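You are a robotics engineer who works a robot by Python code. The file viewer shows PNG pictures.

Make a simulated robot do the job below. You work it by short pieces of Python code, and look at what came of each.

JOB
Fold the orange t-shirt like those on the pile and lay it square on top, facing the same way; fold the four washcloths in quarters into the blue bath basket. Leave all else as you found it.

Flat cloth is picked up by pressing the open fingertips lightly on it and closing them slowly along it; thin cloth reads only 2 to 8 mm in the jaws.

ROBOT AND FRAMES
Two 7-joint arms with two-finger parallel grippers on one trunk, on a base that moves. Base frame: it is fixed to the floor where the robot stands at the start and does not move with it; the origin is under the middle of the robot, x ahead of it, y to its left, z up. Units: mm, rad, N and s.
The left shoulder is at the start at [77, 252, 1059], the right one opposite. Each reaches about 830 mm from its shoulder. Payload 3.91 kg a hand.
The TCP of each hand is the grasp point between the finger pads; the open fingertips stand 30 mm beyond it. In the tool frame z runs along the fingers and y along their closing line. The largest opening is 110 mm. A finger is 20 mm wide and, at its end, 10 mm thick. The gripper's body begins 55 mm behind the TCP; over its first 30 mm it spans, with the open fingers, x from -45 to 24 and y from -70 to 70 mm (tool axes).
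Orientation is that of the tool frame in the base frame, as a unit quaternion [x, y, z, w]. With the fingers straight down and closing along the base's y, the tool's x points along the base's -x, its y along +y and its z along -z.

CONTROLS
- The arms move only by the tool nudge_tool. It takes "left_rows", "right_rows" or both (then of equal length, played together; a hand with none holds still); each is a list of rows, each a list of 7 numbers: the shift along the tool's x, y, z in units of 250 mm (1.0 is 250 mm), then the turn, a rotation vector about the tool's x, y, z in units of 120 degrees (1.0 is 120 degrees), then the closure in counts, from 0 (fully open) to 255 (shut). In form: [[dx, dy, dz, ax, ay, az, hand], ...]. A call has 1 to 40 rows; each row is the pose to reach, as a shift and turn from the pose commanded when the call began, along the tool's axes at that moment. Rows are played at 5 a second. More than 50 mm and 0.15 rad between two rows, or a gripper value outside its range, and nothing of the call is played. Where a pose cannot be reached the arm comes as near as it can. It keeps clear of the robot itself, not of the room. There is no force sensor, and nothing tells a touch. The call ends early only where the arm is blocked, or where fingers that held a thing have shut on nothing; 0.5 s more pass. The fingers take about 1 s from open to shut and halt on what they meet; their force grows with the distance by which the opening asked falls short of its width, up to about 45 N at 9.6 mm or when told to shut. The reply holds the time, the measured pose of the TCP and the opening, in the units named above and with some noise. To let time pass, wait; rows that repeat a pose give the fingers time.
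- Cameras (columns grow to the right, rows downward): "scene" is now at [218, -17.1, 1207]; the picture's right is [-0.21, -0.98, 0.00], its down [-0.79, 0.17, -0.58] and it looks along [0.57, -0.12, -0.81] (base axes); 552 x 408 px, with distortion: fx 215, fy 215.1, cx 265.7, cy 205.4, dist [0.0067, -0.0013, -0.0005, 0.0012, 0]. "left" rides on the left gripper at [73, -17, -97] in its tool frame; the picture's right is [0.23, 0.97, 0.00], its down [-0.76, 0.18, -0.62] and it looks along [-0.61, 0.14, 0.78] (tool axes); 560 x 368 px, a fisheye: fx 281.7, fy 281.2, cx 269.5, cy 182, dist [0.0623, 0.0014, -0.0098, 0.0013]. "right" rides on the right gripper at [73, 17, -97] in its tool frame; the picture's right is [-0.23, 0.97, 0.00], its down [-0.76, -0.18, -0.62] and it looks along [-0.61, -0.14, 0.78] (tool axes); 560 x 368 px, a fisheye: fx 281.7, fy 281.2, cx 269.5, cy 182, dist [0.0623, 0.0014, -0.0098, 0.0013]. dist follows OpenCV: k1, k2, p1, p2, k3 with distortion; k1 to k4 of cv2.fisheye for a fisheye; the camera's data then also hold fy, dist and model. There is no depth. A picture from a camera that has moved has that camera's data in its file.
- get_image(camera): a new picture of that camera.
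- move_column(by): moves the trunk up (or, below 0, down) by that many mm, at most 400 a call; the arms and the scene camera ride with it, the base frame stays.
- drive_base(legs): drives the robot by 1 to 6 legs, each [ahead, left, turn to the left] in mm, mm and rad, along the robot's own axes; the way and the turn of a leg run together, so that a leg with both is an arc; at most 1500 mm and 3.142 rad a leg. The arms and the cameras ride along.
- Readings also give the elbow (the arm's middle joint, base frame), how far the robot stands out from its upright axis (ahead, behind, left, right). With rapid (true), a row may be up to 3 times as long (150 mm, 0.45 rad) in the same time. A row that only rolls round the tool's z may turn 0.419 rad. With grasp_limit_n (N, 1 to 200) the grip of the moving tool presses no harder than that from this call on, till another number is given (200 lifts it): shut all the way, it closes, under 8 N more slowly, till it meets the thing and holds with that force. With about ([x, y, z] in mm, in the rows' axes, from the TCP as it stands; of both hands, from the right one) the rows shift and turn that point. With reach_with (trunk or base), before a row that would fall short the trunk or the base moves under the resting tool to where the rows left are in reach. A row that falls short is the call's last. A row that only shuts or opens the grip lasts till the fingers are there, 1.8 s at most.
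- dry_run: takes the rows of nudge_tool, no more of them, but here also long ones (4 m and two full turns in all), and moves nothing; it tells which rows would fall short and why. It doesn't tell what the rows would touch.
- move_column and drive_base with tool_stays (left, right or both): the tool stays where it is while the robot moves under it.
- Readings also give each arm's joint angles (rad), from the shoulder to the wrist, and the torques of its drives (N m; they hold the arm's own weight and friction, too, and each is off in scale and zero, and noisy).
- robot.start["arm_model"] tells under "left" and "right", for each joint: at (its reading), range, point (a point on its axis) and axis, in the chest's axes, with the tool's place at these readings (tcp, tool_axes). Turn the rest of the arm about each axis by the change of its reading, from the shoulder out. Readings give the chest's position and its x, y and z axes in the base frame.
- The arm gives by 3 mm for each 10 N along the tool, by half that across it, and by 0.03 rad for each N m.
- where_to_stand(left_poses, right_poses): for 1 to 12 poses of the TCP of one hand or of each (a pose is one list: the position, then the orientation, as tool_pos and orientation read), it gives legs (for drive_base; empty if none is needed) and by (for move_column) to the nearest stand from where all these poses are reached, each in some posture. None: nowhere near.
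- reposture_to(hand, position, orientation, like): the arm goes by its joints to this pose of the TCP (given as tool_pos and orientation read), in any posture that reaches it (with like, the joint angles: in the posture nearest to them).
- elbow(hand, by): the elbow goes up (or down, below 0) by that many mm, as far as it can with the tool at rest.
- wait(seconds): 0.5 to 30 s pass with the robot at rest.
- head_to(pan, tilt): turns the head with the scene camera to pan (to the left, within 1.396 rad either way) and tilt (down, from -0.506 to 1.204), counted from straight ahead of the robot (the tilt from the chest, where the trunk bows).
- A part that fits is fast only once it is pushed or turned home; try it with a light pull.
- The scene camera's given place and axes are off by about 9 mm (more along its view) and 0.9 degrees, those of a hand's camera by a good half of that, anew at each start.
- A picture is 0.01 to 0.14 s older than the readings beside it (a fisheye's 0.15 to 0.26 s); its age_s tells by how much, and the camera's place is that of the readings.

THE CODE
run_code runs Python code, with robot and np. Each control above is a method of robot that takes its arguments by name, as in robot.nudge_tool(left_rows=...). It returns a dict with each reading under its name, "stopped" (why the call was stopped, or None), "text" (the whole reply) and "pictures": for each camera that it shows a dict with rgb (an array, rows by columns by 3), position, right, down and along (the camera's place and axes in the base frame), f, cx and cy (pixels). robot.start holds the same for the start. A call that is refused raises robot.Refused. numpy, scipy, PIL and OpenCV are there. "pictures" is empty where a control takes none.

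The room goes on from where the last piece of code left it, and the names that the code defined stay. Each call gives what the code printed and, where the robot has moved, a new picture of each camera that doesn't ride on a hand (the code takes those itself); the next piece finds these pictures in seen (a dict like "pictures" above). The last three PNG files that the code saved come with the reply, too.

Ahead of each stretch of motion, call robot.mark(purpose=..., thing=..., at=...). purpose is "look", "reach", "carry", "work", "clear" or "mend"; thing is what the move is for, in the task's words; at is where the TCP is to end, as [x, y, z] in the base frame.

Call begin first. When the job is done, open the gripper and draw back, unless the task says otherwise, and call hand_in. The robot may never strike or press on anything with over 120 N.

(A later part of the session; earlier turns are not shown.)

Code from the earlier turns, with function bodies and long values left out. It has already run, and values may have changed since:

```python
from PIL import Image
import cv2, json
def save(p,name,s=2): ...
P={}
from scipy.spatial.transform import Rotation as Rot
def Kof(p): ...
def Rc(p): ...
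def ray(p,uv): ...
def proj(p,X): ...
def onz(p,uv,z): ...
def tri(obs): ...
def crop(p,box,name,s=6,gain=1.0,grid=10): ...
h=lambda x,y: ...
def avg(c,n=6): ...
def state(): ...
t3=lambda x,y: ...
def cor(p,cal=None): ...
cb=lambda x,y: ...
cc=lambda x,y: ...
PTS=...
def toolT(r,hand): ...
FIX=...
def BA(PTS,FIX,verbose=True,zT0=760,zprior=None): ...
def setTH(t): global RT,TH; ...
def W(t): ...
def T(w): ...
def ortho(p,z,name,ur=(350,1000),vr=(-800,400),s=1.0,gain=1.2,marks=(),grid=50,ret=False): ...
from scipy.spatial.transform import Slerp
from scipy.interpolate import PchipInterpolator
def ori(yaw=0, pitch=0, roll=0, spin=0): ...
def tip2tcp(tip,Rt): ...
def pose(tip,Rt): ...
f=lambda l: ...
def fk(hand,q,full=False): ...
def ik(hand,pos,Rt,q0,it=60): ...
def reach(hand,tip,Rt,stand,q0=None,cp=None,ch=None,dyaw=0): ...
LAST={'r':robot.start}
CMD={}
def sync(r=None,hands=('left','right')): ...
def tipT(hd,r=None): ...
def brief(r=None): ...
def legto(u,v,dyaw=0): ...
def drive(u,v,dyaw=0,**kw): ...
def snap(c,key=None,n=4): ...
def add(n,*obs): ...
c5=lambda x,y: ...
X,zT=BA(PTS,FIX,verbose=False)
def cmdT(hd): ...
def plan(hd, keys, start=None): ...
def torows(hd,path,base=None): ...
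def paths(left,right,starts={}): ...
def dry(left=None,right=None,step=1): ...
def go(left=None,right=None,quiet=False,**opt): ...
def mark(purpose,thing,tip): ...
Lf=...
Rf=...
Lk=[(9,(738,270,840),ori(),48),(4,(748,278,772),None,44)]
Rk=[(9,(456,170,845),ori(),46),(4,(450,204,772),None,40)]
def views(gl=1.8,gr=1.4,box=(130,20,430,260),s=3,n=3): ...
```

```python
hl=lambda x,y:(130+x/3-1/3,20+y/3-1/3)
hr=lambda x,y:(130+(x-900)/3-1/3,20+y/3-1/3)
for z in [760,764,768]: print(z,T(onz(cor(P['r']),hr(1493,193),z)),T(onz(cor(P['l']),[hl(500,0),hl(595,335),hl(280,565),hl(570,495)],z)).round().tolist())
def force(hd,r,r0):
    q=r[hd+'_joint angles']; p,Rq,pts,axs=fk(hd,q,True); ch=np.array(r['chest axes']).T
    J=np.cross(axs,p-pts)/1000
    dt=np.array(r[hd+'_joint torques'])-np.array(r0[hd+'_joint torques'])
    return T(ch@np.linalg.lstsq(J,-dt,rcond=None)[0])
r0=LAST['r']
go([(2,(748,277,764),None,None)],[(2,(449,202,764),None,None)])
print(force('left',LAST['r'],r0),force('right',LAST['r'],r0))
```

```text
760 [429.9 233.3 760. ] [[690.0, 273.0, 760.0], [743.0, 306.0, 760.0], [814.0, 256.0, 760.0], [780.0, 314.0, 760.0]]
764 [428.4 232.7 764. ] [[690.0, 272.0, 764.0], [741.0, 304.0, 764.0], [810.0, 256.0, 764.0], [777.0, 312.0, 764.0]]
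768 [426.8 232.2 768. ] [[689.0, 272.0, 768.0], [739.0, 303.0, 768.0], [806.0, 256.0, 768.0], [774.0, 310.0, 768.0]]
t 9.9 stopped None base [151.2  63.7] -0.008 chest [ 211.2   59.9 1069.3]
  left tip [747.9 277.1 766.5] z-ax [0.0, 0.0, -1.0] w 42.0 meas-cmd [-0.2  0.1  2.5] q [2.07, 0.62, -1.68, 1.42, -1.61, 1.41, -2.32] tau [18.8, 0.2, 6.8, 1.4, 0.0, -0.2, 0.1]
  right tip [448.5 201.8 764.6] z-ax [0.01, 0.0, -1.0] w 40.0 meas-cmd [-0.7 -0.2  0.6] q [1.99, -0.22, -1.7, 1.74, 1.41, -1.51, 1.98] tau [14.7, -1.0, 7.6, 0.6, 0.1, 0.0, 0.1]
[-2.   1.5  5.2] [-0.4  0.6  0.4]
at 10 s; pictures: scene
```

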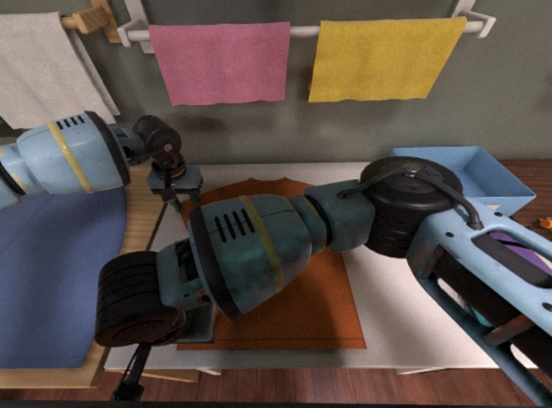

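```python
go(None,[(2,(448,206,760),None,None)])
print(force('left',LAST['r'],r0),force('right',LAST['r'],r0))
```

```text
t 11.3 stopped None base [151.3  63.6] -0.008 chest [ 211.1   59.5 1069.3]
  left tip [748.3 276.7 766.6] z-ax [-0.0, 0.0, -1.0] w 44.9 meas-cmd [ 0.3 -0.3  2.6] q [2.07, 0.61, -1.68, 1.42, -1.61, 1.42, -2.32] tau [18.4, 0.8, 6.7, 1.9, -0.0, -0.3, 0.1]
  right tip [448.1 205.  762.8] z-ax [0.01, -0.0, -1.0] w 40.0 meas-cmd [-0.1 -0.9  2.8] q [1.99, -0.24, -1.7, 1.73, 1.41, -1.51, 1.98] tau [12.9, -2.2, 5.8, 0.3, -0.1, 0.7, 0.1]
[-0.5  0.8  5. ] [ 0.6 -3.5  8.1]
at 11 s; pictures: scene
```

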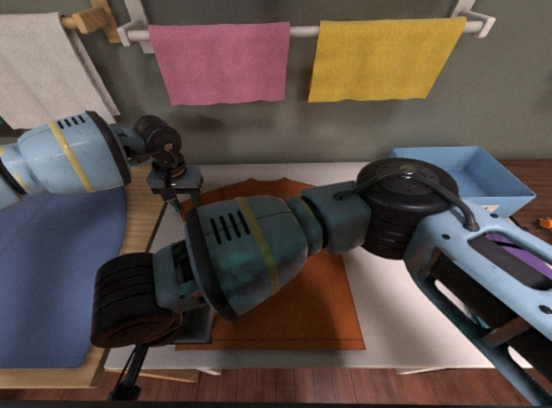

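```python
mark('work','orange t-shirt: fold left side in',(748,47,782))
go([(7,(748,259,764),None,0),(1,None,None,None),(2,(748,253,785),None,None)],[(7,(448,190,760.5),None,0),(1,None,None,None),(2,(448,186,775),None,None)])
views()
```

```text
t 14.4 stopped None base [151.3  63.6] -0.008 chest [ 211.6   60.  1069.3]
  left tip [748.  252.6 785.8] z-ax [0.0, 0.0, -1.0] w 3.1 meas-cmd [-0.1 -0.5  0.8] q [2.09, 0.57, -1.66, 1.43, -1.6, 1.45, -2.27] tau [21.0, 0.0, 8.0, 1.3, 0.1, 0.0, 0.0]
  right tip [447.3 186.2 775.2] z-ax [0.01, -0.0, -1.0] w 3.4 meas-cmd [-0.9  0.3  0.2] q [2.0, -0.18, -1.67, 1.81, 1.42, -1.53, 2.0] tau [15.1, -1.2, 7.6, 0.6, 0.2, 0.0, 0.1]
at 15 s; pictures: scene, hands.png, scene2.png
```

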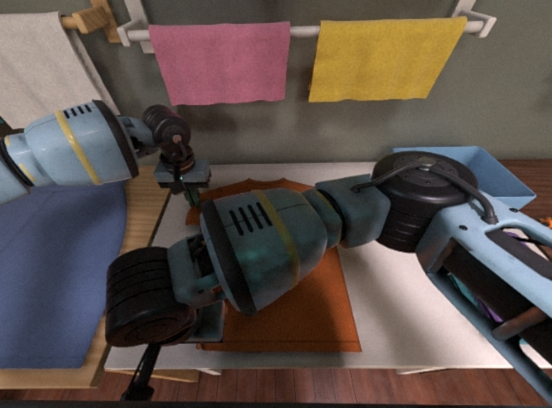

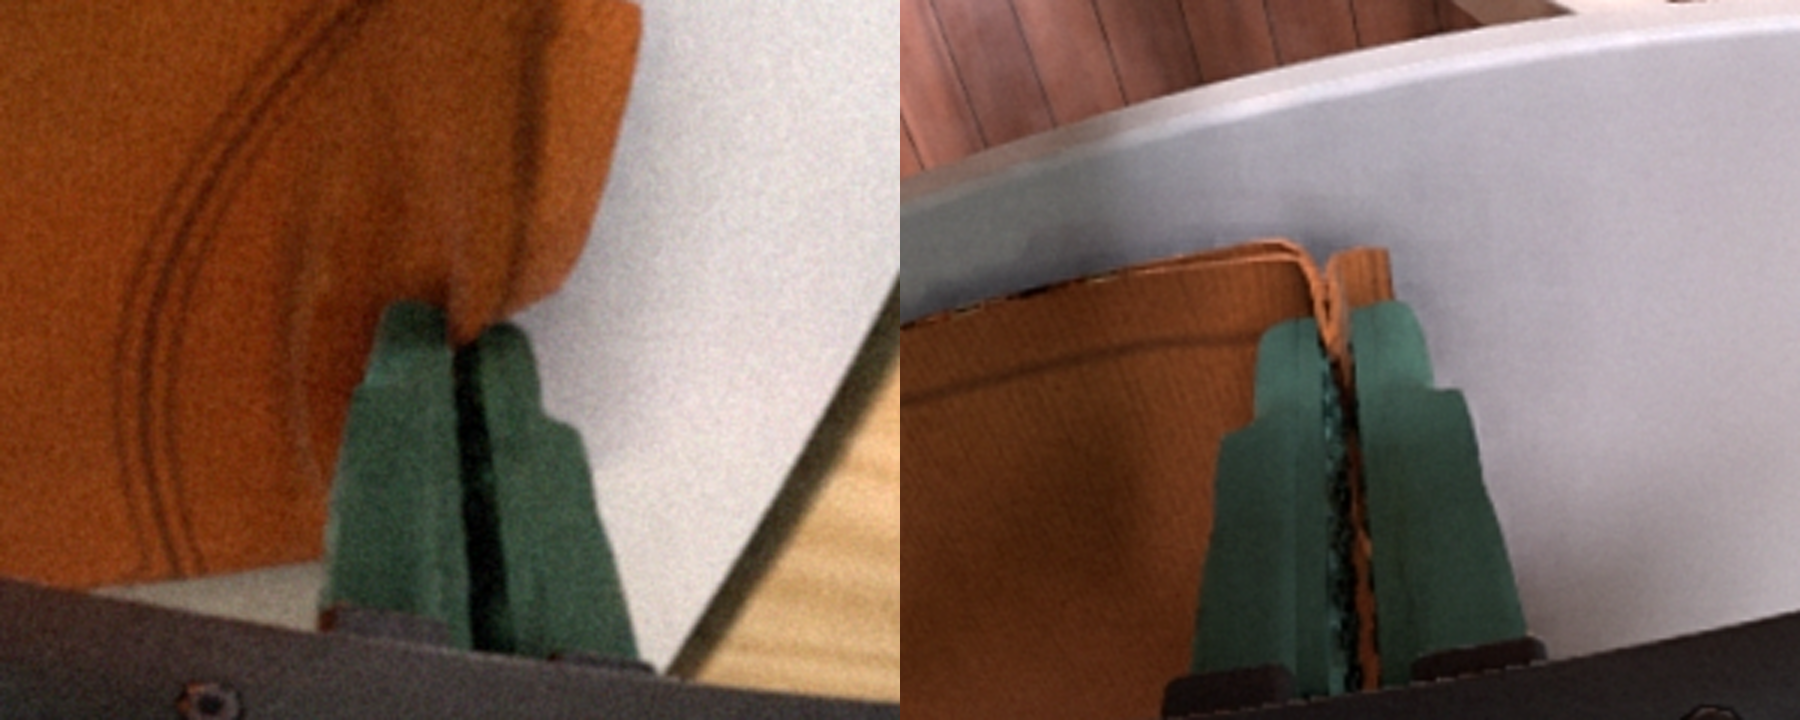

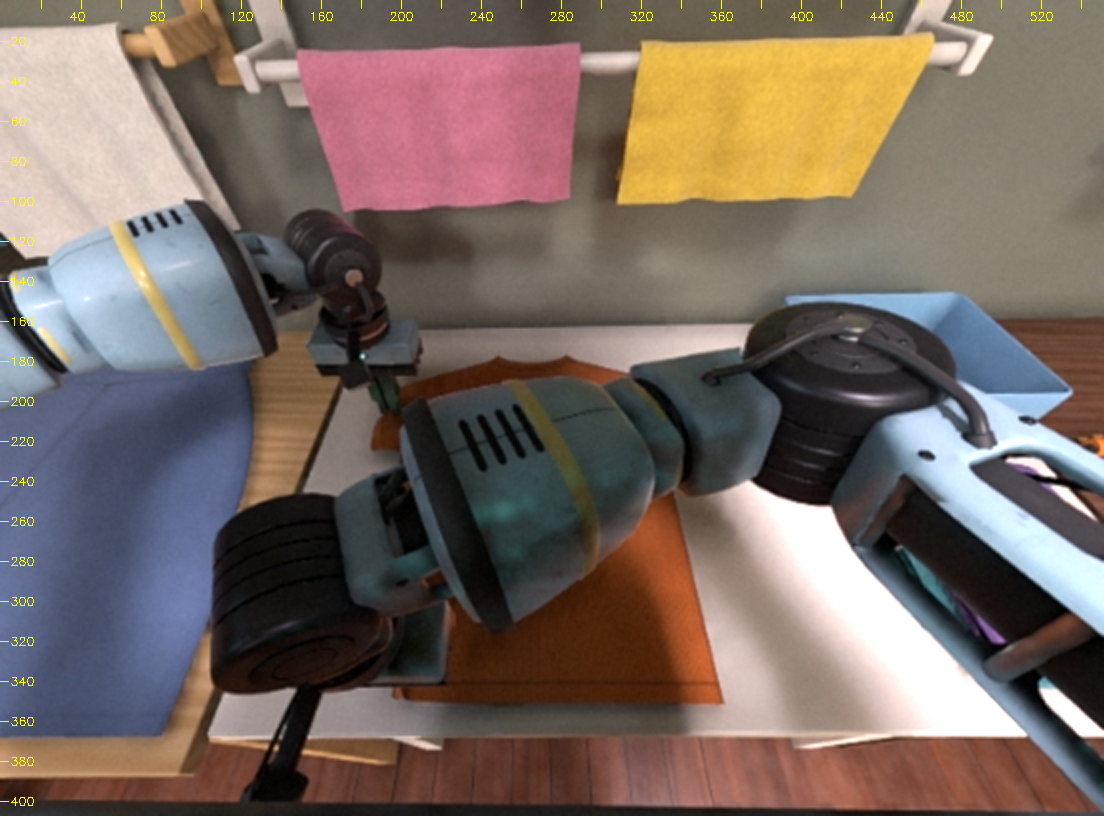

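```python
print(T(onz(cor(P['s']),[h(722,703),h(497,356),h(566,355)],764.5)))
Lf=[(3,(748,222,832),ori(roll=8,pitch=3),0),(3,(748,156,858),ori(roll=18,pitch=8),0),(3,(748,90,830),ori(roll=29,pitch=12),0),(3,(748,55,783),ori(roll=38,pitch=12),0)]
Rf=[(3,(448,176,786),ori(roll=10),0),(3,(448,162,790),ori(roll=22),0),(3,(448,147,786),ori(roll=35),0),(3,(448,135,779),ori(roll=45),0)]
r=dry(Lf,Rf)
if 'every row' in r['text']:
    go(Lf,Rf); views(box=(80,0,480,280),s=2)
```

```text
[[426.8 -92.  764.5]
 [874.4 123.8 764.5]
 [874.6  17.  764.5]]
left 12 rows, max step [27.863, 0.07]
right 12 rows, max step [7.906, 0.078]
left hand would fall short: row 11, 12 (row 11: the arm would meet the robot's body; short by 9.0 mm and 0.017 rad; no clear posture reaches the last pose from here; it does with the base 0.0 mm ahead and -100.0 to the left; it does with the tool turned by [-0.244, 0.087, -0.035] rad about the base axes; with reach_with the robot looks for a place from which the rows are in reach)
at 15 s; pictures: scene
```

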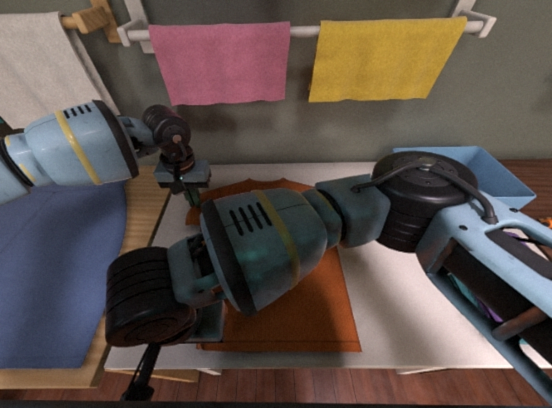

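```python
for ro,pi in [(32,12),(30,16),(27,12),(22,10)]:
    Lf=[(3,(748,222,832),ori(roll=ro*.2,pitch=pi*.2),0),(3,(748,156,858),ori(roll=ro*.5,pitch=pi*.5),0),(3,(748,90,830),ori(roll=ro*.8,pitch=pi*.8),0),(3,(748,55,781),ori(roll=ro,pitch=pi),0)]
    r=dry(Lf,Rf)
    if 'every row' in r['text']:
        print(ro,pi); go(Lf,Rf); views(box=(80,0,480,280),s=2); break
```

```text
left 12 rows, max step [27.624, 0.062]
right 12 rows, max step [7.906, 0.078]
every row is in reach
32 12
t 17.3 stopped None base [151.2  63.7] -0.008 chest [ 211.6   60.  1069.2]
  left tip [748.2  55.4 781.1] z-ax [0.21, 0.52, -0.83] w 2.9 meas-cmd [0.  0.4 0. ] q [2.1, -0.27, -1.9, 0.85, -1.82, 1.71, -2.06] tau [20.6, 0.5, 5.3, 0.2, -0.5, 0.2, 0.1]
  right tip [448.  134.2 779. ] z-ax [-0.0, 0.71, -0.71] w 3.4 meas-cmd [ 0.1 -0.9 -0. ] q [1.71, 0.49, -1.65, 2.34, 0.86, -0.88, 1.92] tau [13.8, -0.2, 5.7, 2.8, -0.0, 1.0, 0.1]
at 18 s; pictures: scene, hands.png, scene2.png
```

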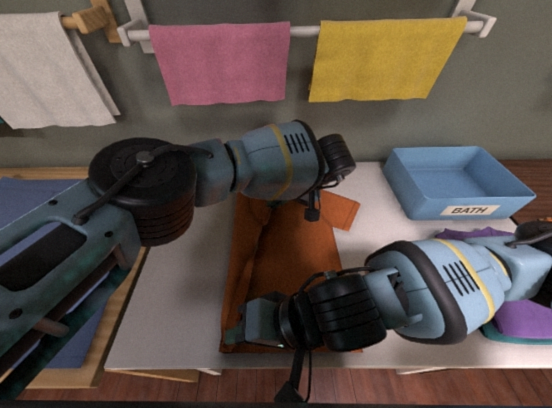

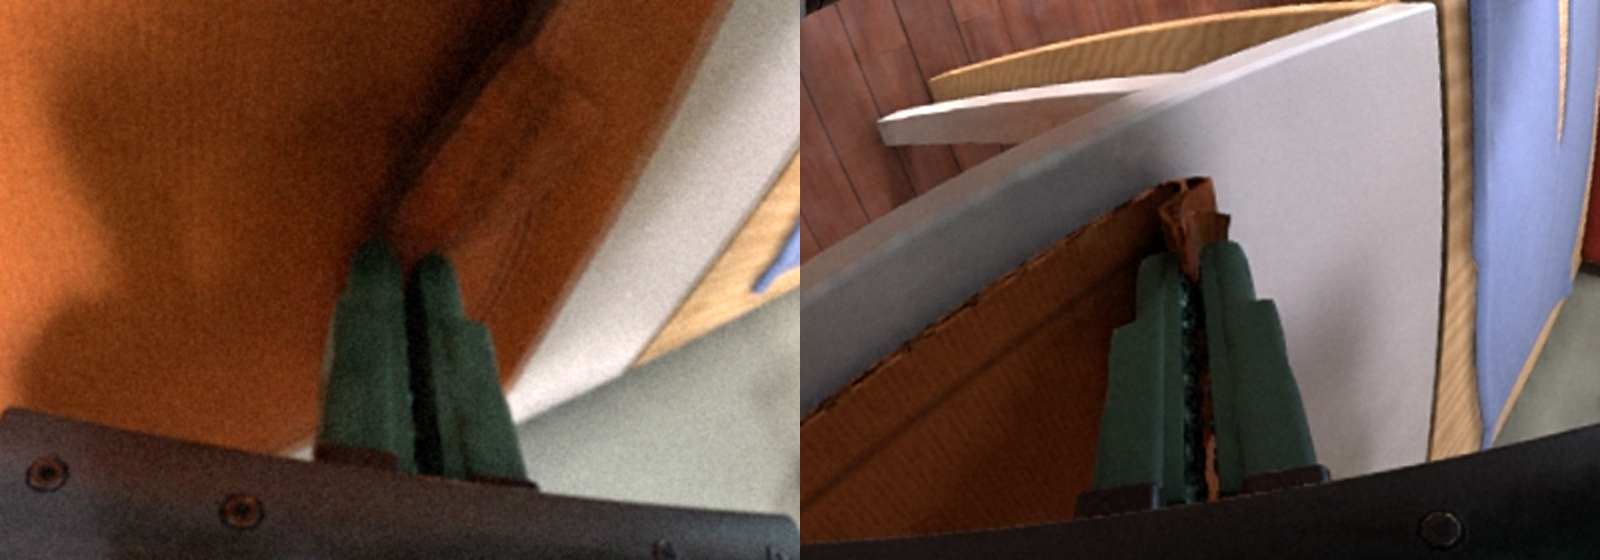

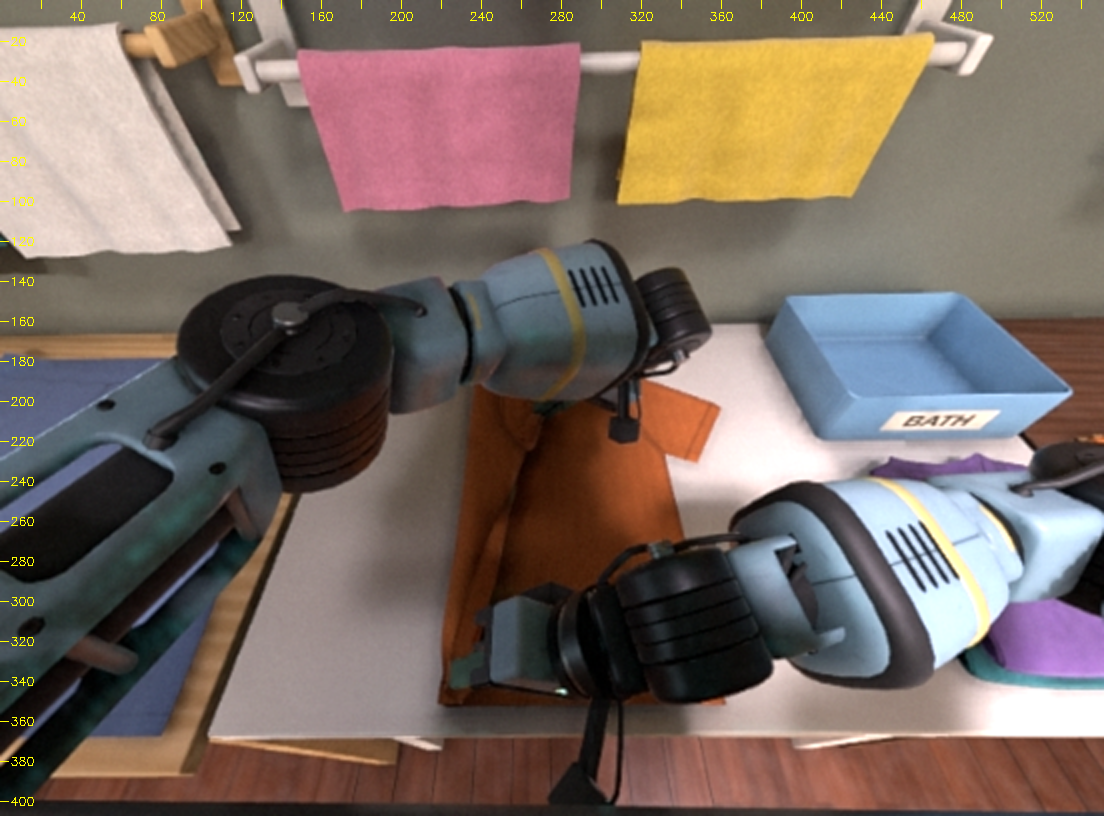

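```python
ortho(P['s'],768,'a.png',ur=(380,950),vr=(-250,300),s=1.8,gain=2)
crop(P['r'],(230,60,370,180),'b.png',7,2.2,0)
```

```text
at 18 s; pictures: a.png, b.png
```

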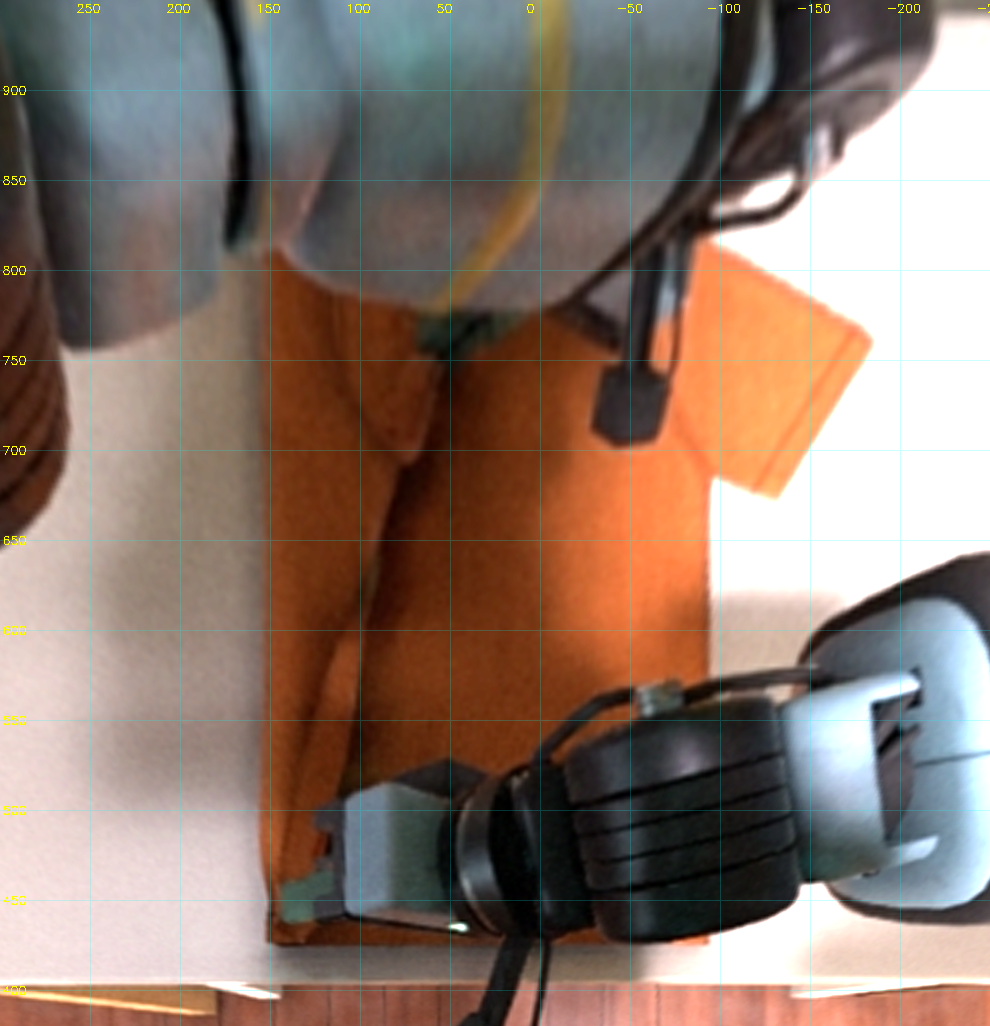

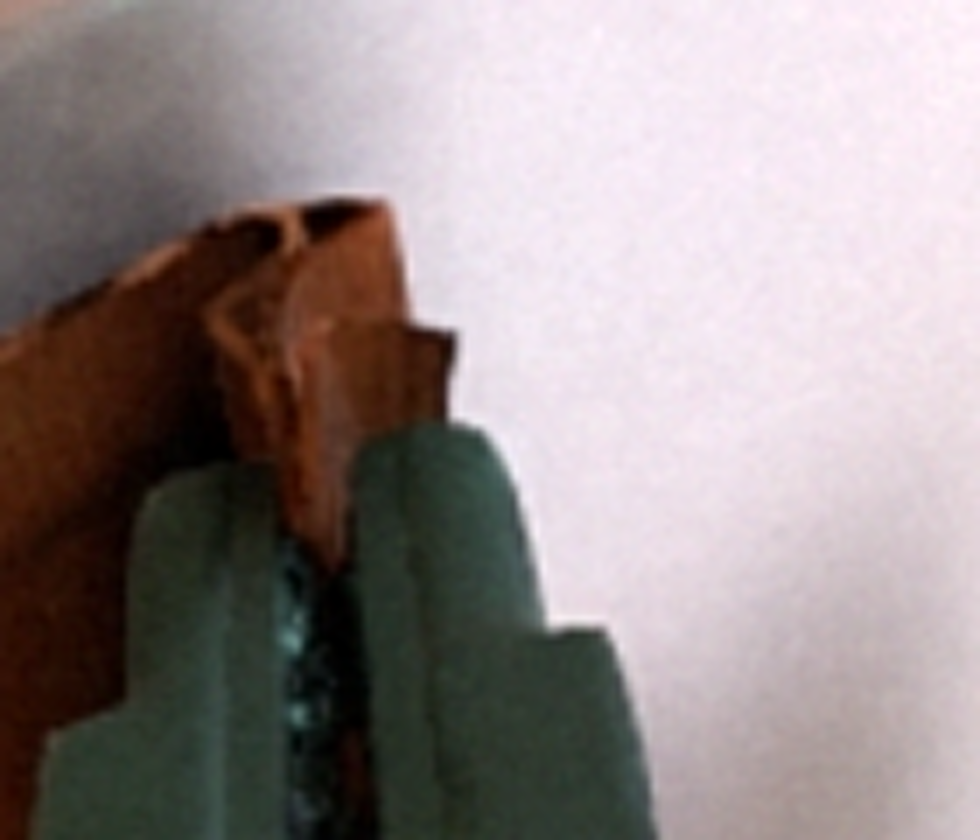

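```python
mark('clear','orange t-shirt',(590,60,900))
Lk=[(2,(748,52,787),None,30),(2,(748,22,812),None,34),(3,(715,20,870),ori(roll=15,pitch=6),40),(5,(580,60,905),ori(),44)]
Rk=[(2,(448,131,786),None,28),(2,(448,100,808),None,34),(3,(460,20,850),ori(roll=28),40),(5,(560,-150,900),ori(),44)]
r=dry(Lk,Rk)
if 'every row' in r['text']:
    go(Lk,Rk); views(box=(0,0,560,280),s=1.5); ortho(P['s'],768,'a.png',ur=(380,950),vr=(-250,300),s=1.8,gain=2)
```

```text
left 12 rows, max step [38.958, 0.135]
right 12 rows, max step [50.204, 0.129]
left hand would fall short: row 3, 4, 5 (row 3: the arm would meet the robot's body; short by 17.0 mm and 0.0 rad; another posture of the arm reaches the last pose; with reach_with the robot looks for a place from which the rows are in reach)
at 18 s; pictures: scene
```

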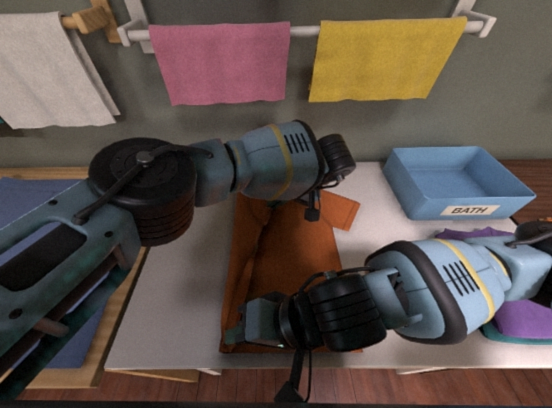

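```python
Lk=[(2,(748,52,787),ori(roll=30,pitch=12),30),(2,(748,28,810),ori(roll=19,pitch=10),34),(3,(715,25,870),ori(roll=6,pitch=6),40),(6,(580,60,905),ori(),44)]
Rk=[(2,(448,131,786),None,28),(2,(448,100,808),None,34),(3,(460,20,850),ori(roll=28),40),(6,(560,-150,900),ori(),44)]
r=dry(Lk,Rk)
if 'every row' in r['text']:
    go(Lk,Rk); views(box=(0,0,560,280),s=1.5); ortho(P['s'],768,'a.png',ur=(380,950),vr=(-250,300),s=1.8,gain=2)
```

```text
left 13 rows, max step [32.035, 0.112]
right 13 rows, max step [42.735, 0.123]
every row is in reach
t 20.6 stopped None base [151.3  63.6] -0.008 chest [ 211.3   59.9 1070.8]
  left tip [580.1  60.4 905.3] z-ax [-0.0, 0.0, -1.0] w 42.8 meas-cmd [0.1 0.4 0.3] q [2.24, 0.26, -1.48, 1.84, -1.45, 1.66, -1.55] tau [17.5, 1.0, 8.3, 0.9, 0.1, -0.0, -0.0]
  right tip [ 559.3 -150.4  900. ] z-ax [-0.0, 0.0, -1.0] w 44.8 meas-cmd [-0.5 -0.5  0. ] q [2.31, 0.91, -1.57, 2.21, 1.75, -1.62, 1.3] tau [14.3, -1.4, 6.6, -1.1, -0.0, 0.1, 0.1]
at 21 s; pictures: scene, hands.png, scene2.png, a.png
```

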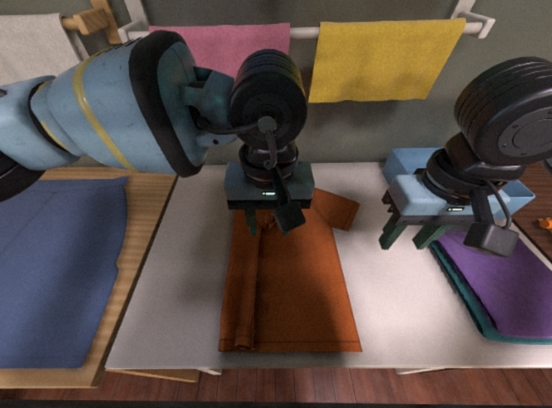

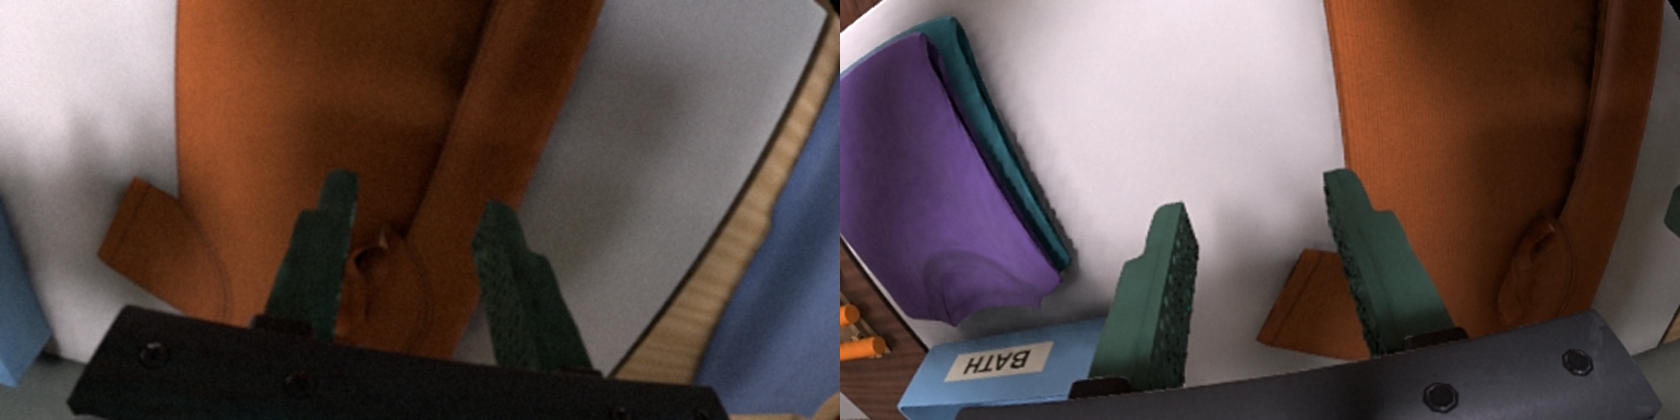

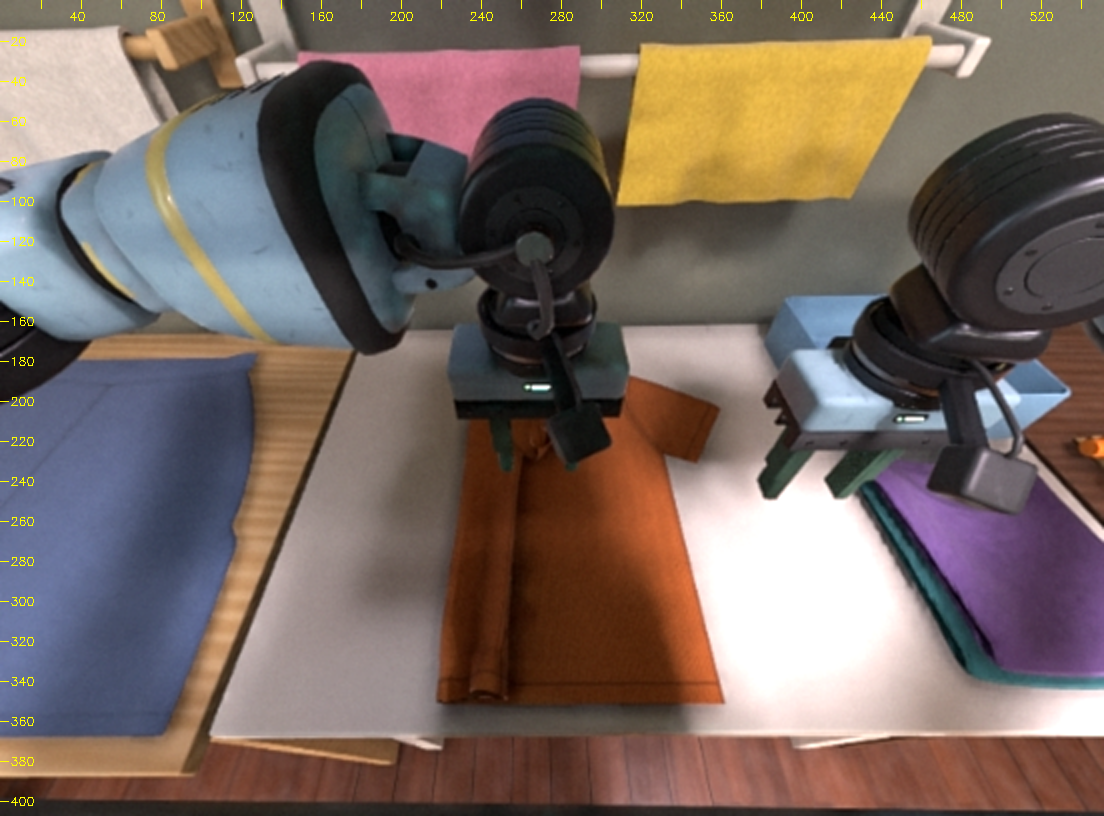

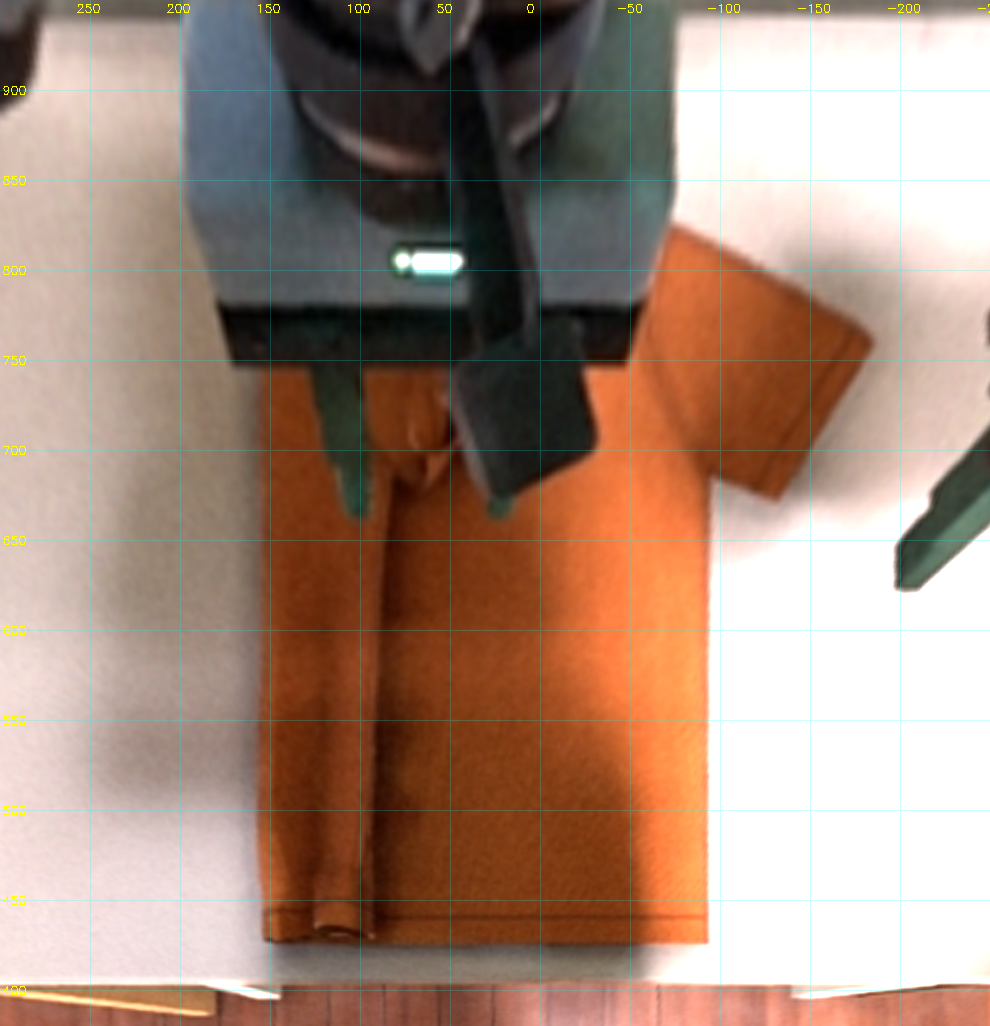

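```python
snap('left','l',8); snap('right','r4',8)
crop(P['l'],(190,120,340,250),'a.png',7,2.5,0)
crop(P['r4'],(400,100,540,240),'b.png',7,2.2,0)
ortho(P['r4'],797,'c.png',ur=(400,750),vr=(-560,-250),s=2.8,gain=1.6)
```

```text
at 21 s; pictures: a.png, b.png, c.png
```

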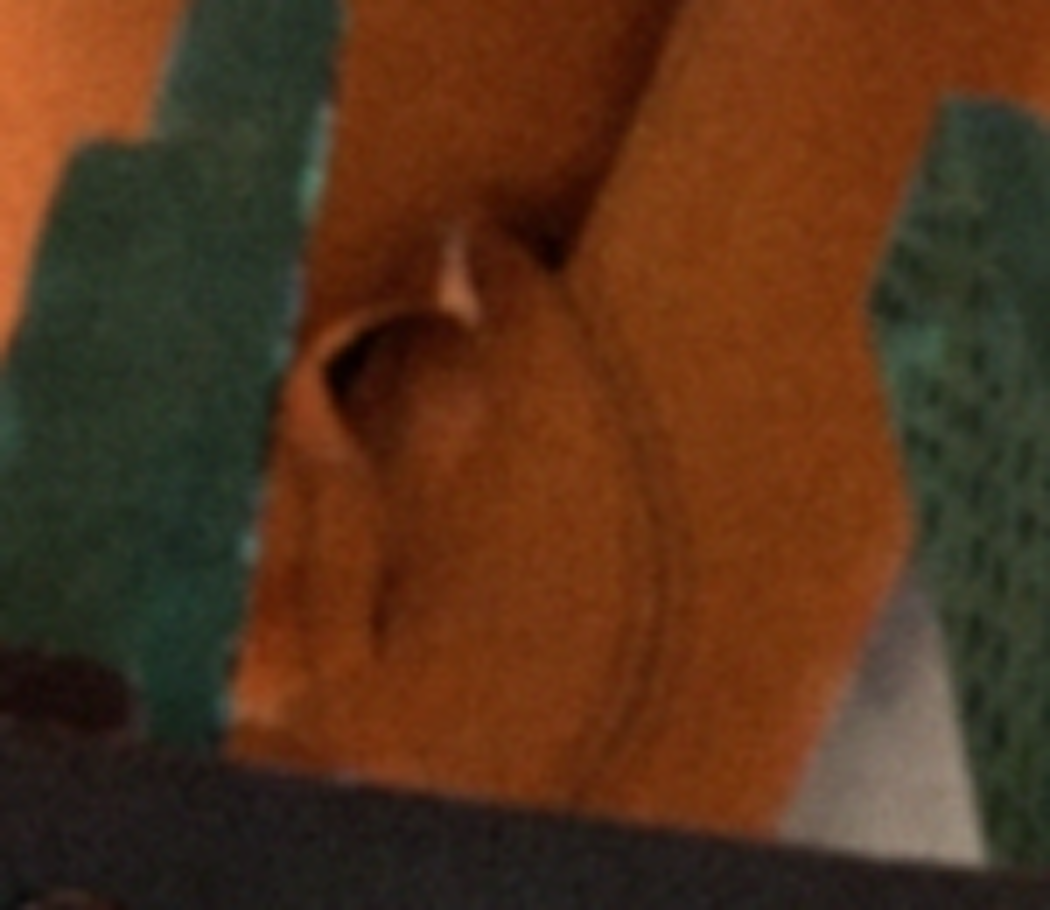

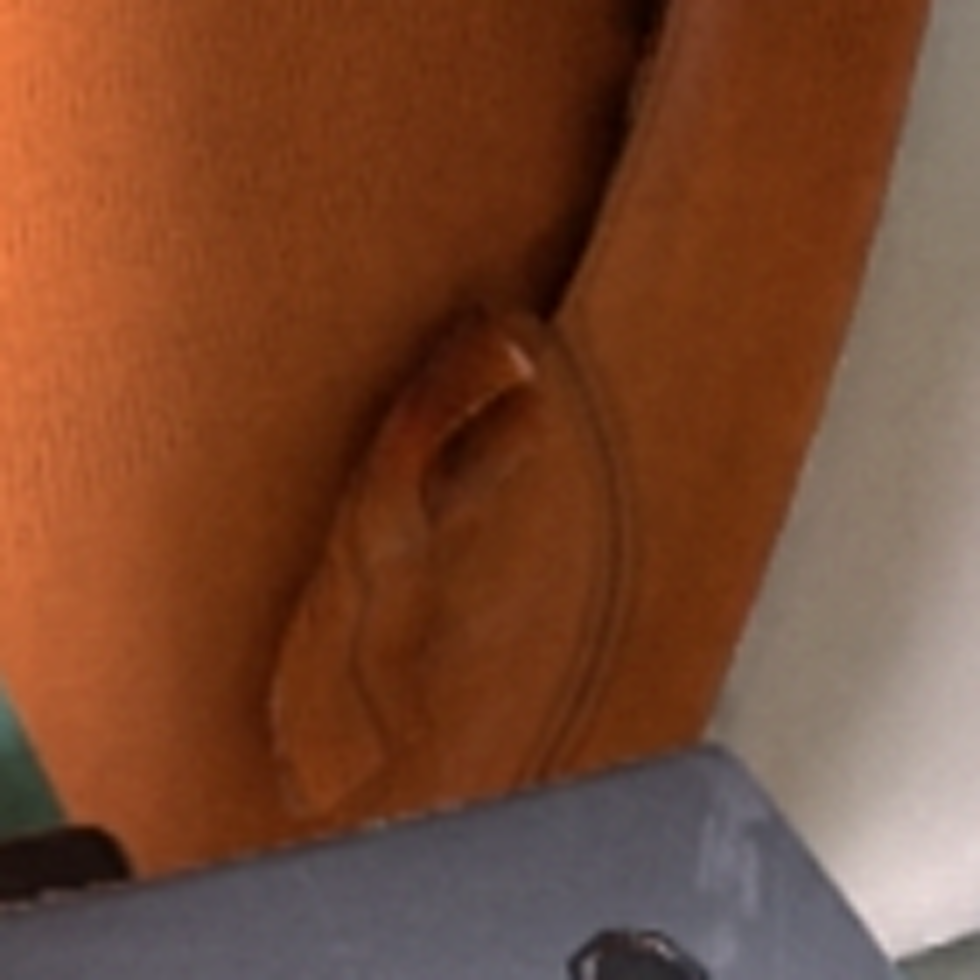

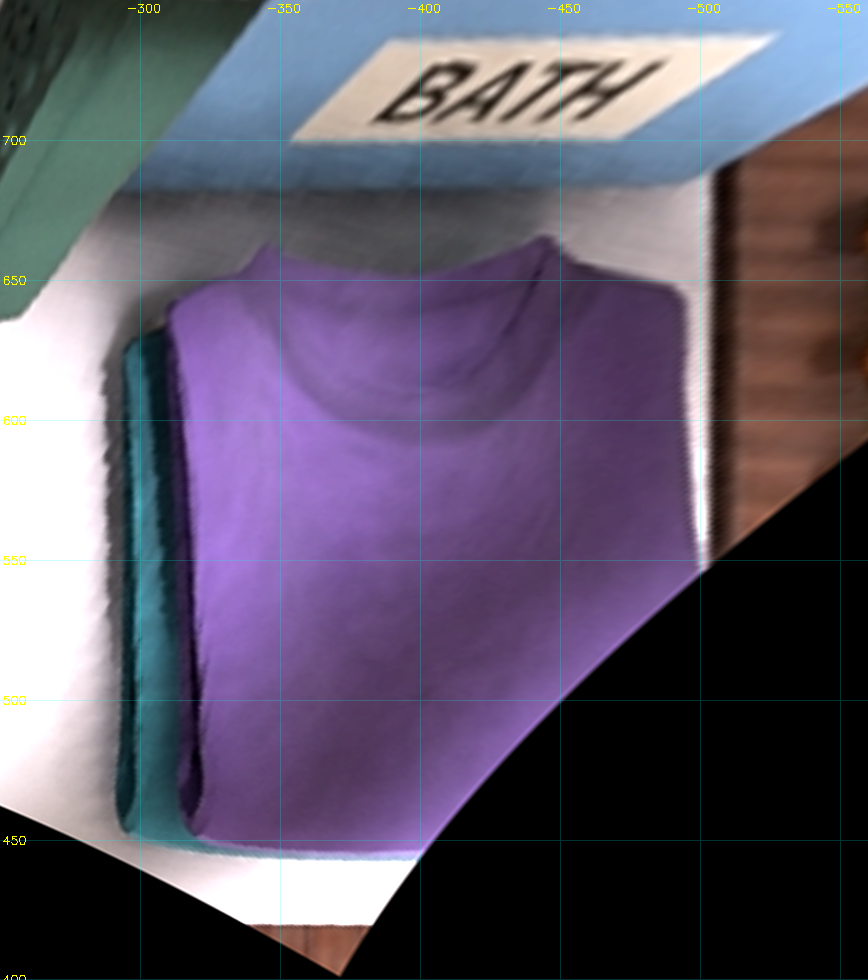

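```python
a=ortho(P['l'],772,None,ur=(600,850),vr=(-30,180),s=3.5,gain=2.5,ret=True)
ortho(P['l'],772,'a.png',ur=(560,850),vr=(-30,180),s=3,gain=2.5)
ortho(P['r4'],772,'b.png',ur=(560,850),vr=(-30,180),s=3,gain=2.2)
crop(P['s'],(205,300,285,360),'c.png',10,2,0)
la=lambda x,y:(190+x/7-.43,120+y/7-.43); rb=lambda x,y:(400+x/7-.43,100+y/7-.43)
for A,B in [((560,270),(555,320)),((475,325),(535,375)),((325,375),(425,470))]:
    x,e=tri([(cor(P['l']),la(*A)),(cor(P['r4']),rb(*B))]); print(T(x),e)
```

```text
[687.4  80.2 765.5] [array([-0.8,  2.3]), array([ 0. , -2.2])]
[689.9  67.6 778.8] [array([-0.3,  1. ]), array([-0., -1.])]
[703.3  45.9 781.4] [array([-0.5,  1.4]), array([-0. , -1.4])]
at 21 s; pictures: a.png, b.png, c.png
```

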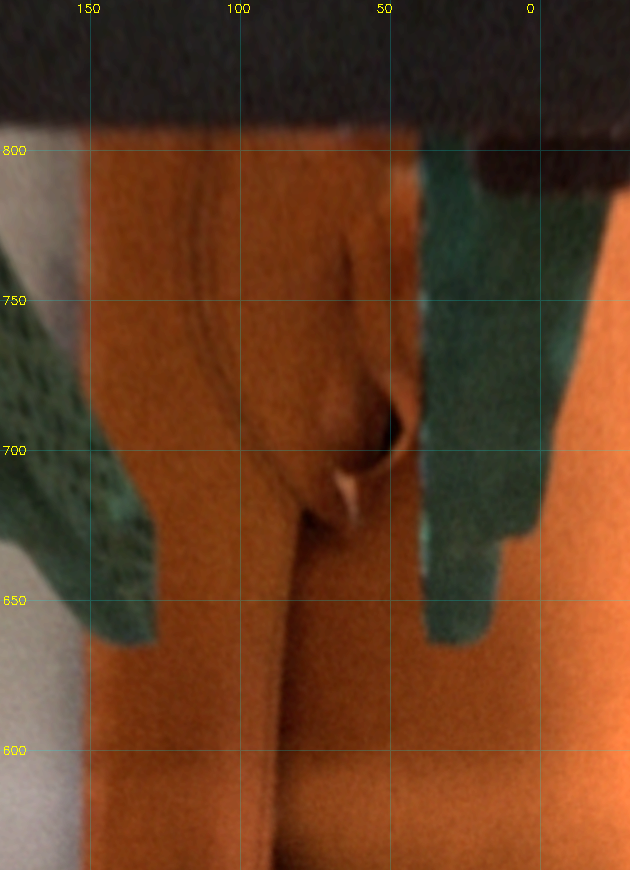

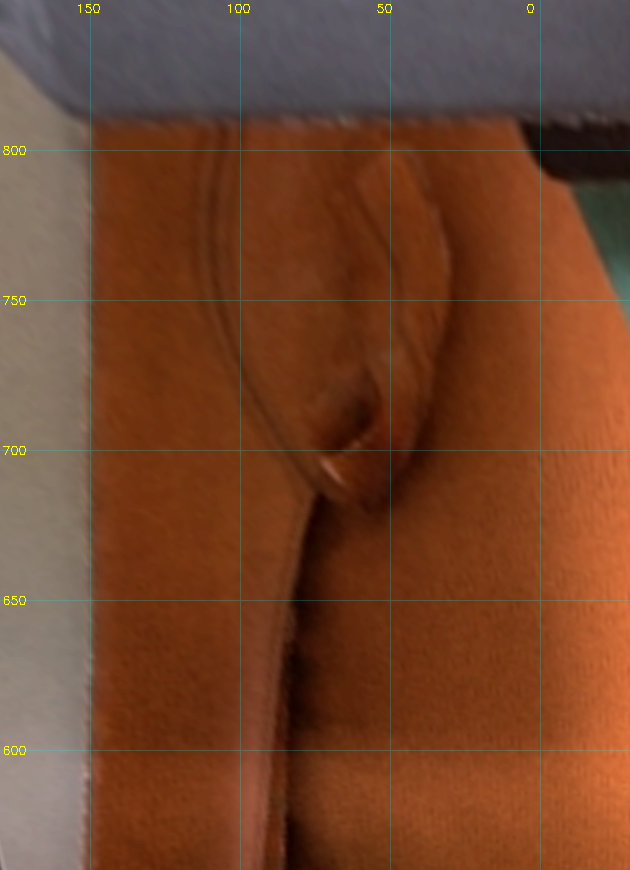

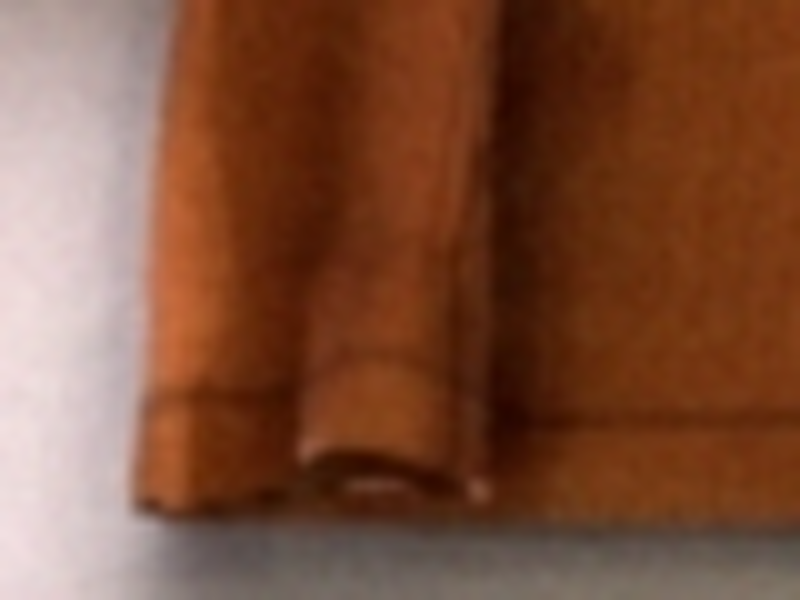

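```python
mark('work','orange t-shirt: smooth left sleeve',(738,0,772))
Lk=[(6,(755,92,800),ori(),0),(2,(757,84,772.5),None,None),(5,(738,5,772),None,None),(2,(725,-8,800),None,None)]
Rk=[(8,(720,-215,885),ori(),36)]
r=dry(Lk,Rk)
if 'every row' in r['text']:
    go(Lk,Rk,quiet=True)
    mark('reach','orange t-shirt (right sleeve and hem corner)',(742,-150,772))
    Lk=[(4,(600,-35,850),None,20),(6,(446,-74,771),None,30)]
    Rk=[(4,(735,-190,850),None,32),(6,(738,-150,773),ori(spin=-20),30)]
    r=dry(Lk,Rk)
    if 'every row' in r['text']:
        go(Lk,Rk); views(box=(0,0,560,280),s=1.5)
```

```text
left 15 rows, max step [48.498, 0.0]
right 15 rows, max step [31.826, 0.0]
every row is in reach
left 10 rows, max step [45.509, 0.0]
right 10 rows, max step [19.22, 0.084]
every row is in reach
t 26.4 stopped None base [151.2  63.7] -0.008 chest [ 211.2   59.9 1069.4]
  left tip [445.9 -74.3 770.7] z-ax [0.01, 0.0, -1.0] w 30.0 meas-cmd [-0.3 -0.4 -0.3] q [2.01, -0.2, -1.69, 1.79, -1.71, 1.51, -1.13] tau [14.9, -0.5, 8.4, 2.7, 0.1, -0.0, 0.0]
  right tip [ 737.9 -150.   773.2] z-ax [-0.0, -0.0, -1.0] w 32.1 meas-cmd [0.1 0.1 0.2] q [2.09, 0.6, -1.7, 1.46, 1.55, -1.42, 1.2] tau [20.5, 0.6, 7.6, -0.0, 0.0, 0.2, 0.0]
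at 26 s; pictures: scene, hands.png, scene2.png
```

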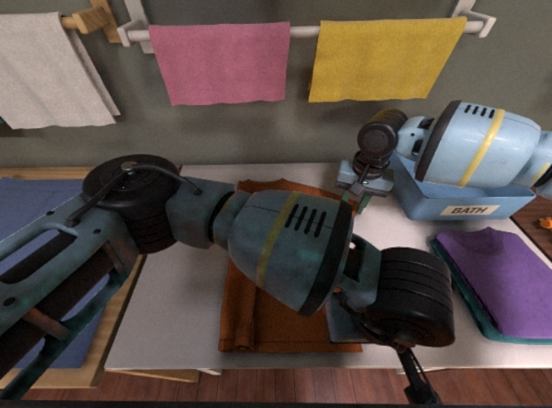

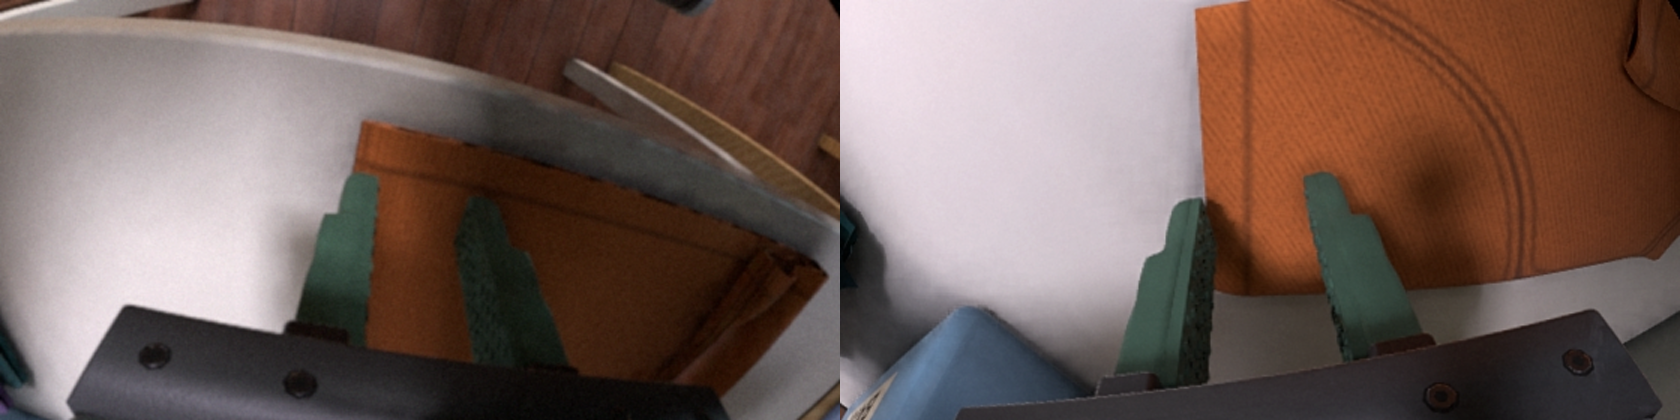

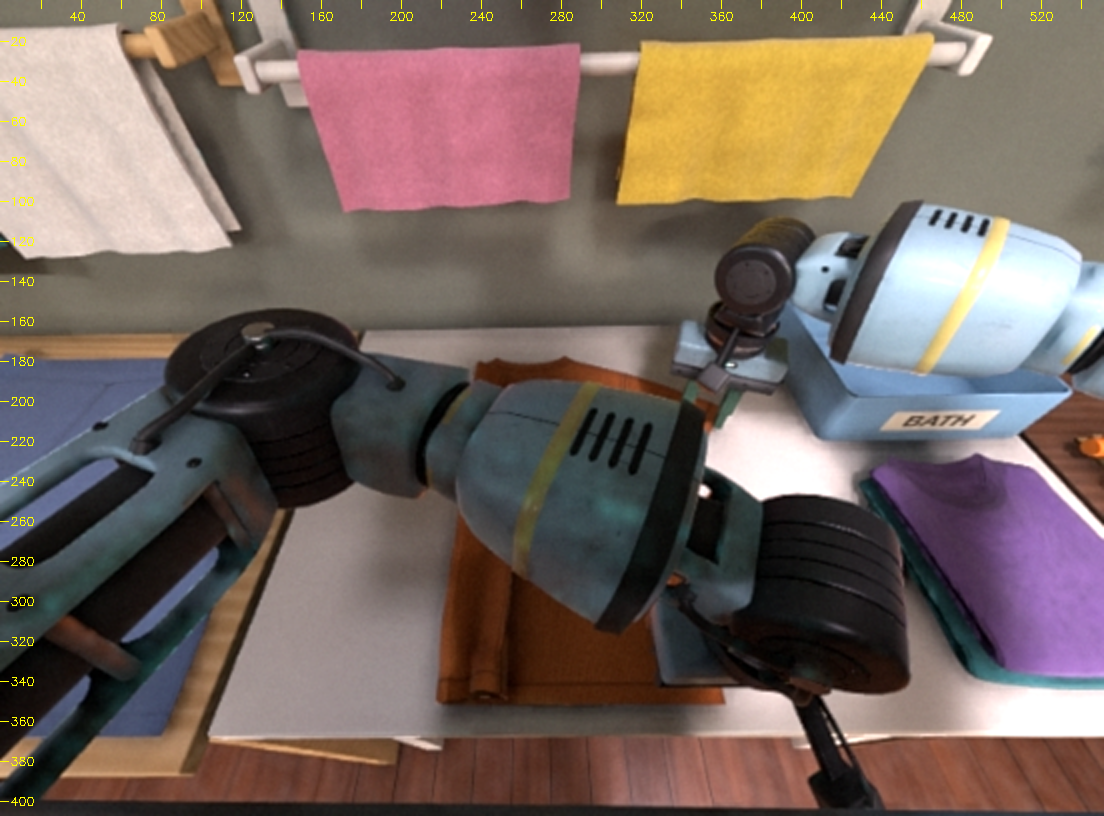

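```python
def fingers(hd):
    p,Rm=toolT(LAST['r'],hd); w=LAST['r'][hd+'_width']
    return [T(p+Rm@np.array([x,s*(w/2+d),30])) for s in(-1,1) for x in(-10,10) for d in (0,10)]
def handortho(hd,z,name,half=90,s=4,key=None):
    t=tipT(hd); p=P[key or hd[0]]; k=min(3,235/np.percentile(p['rgb'][:250],99))
    ortho(p,z,name,ur=(int(t[0])-half,int(t[0])+half),vr=(int(t[1])-half,int(t[1])+half),s=s,gain=k,marks=fingers(hd),grid=20)
handortho('left',764,'a.png'); handortho('right',765,'b.png')
ortho(P['r'],770,'c.png',ur=(640,900),vr=(-100,180),s=3,gain=1.6)
```

```text
at 26 s; pictures: a.png, b.png, c.png
```

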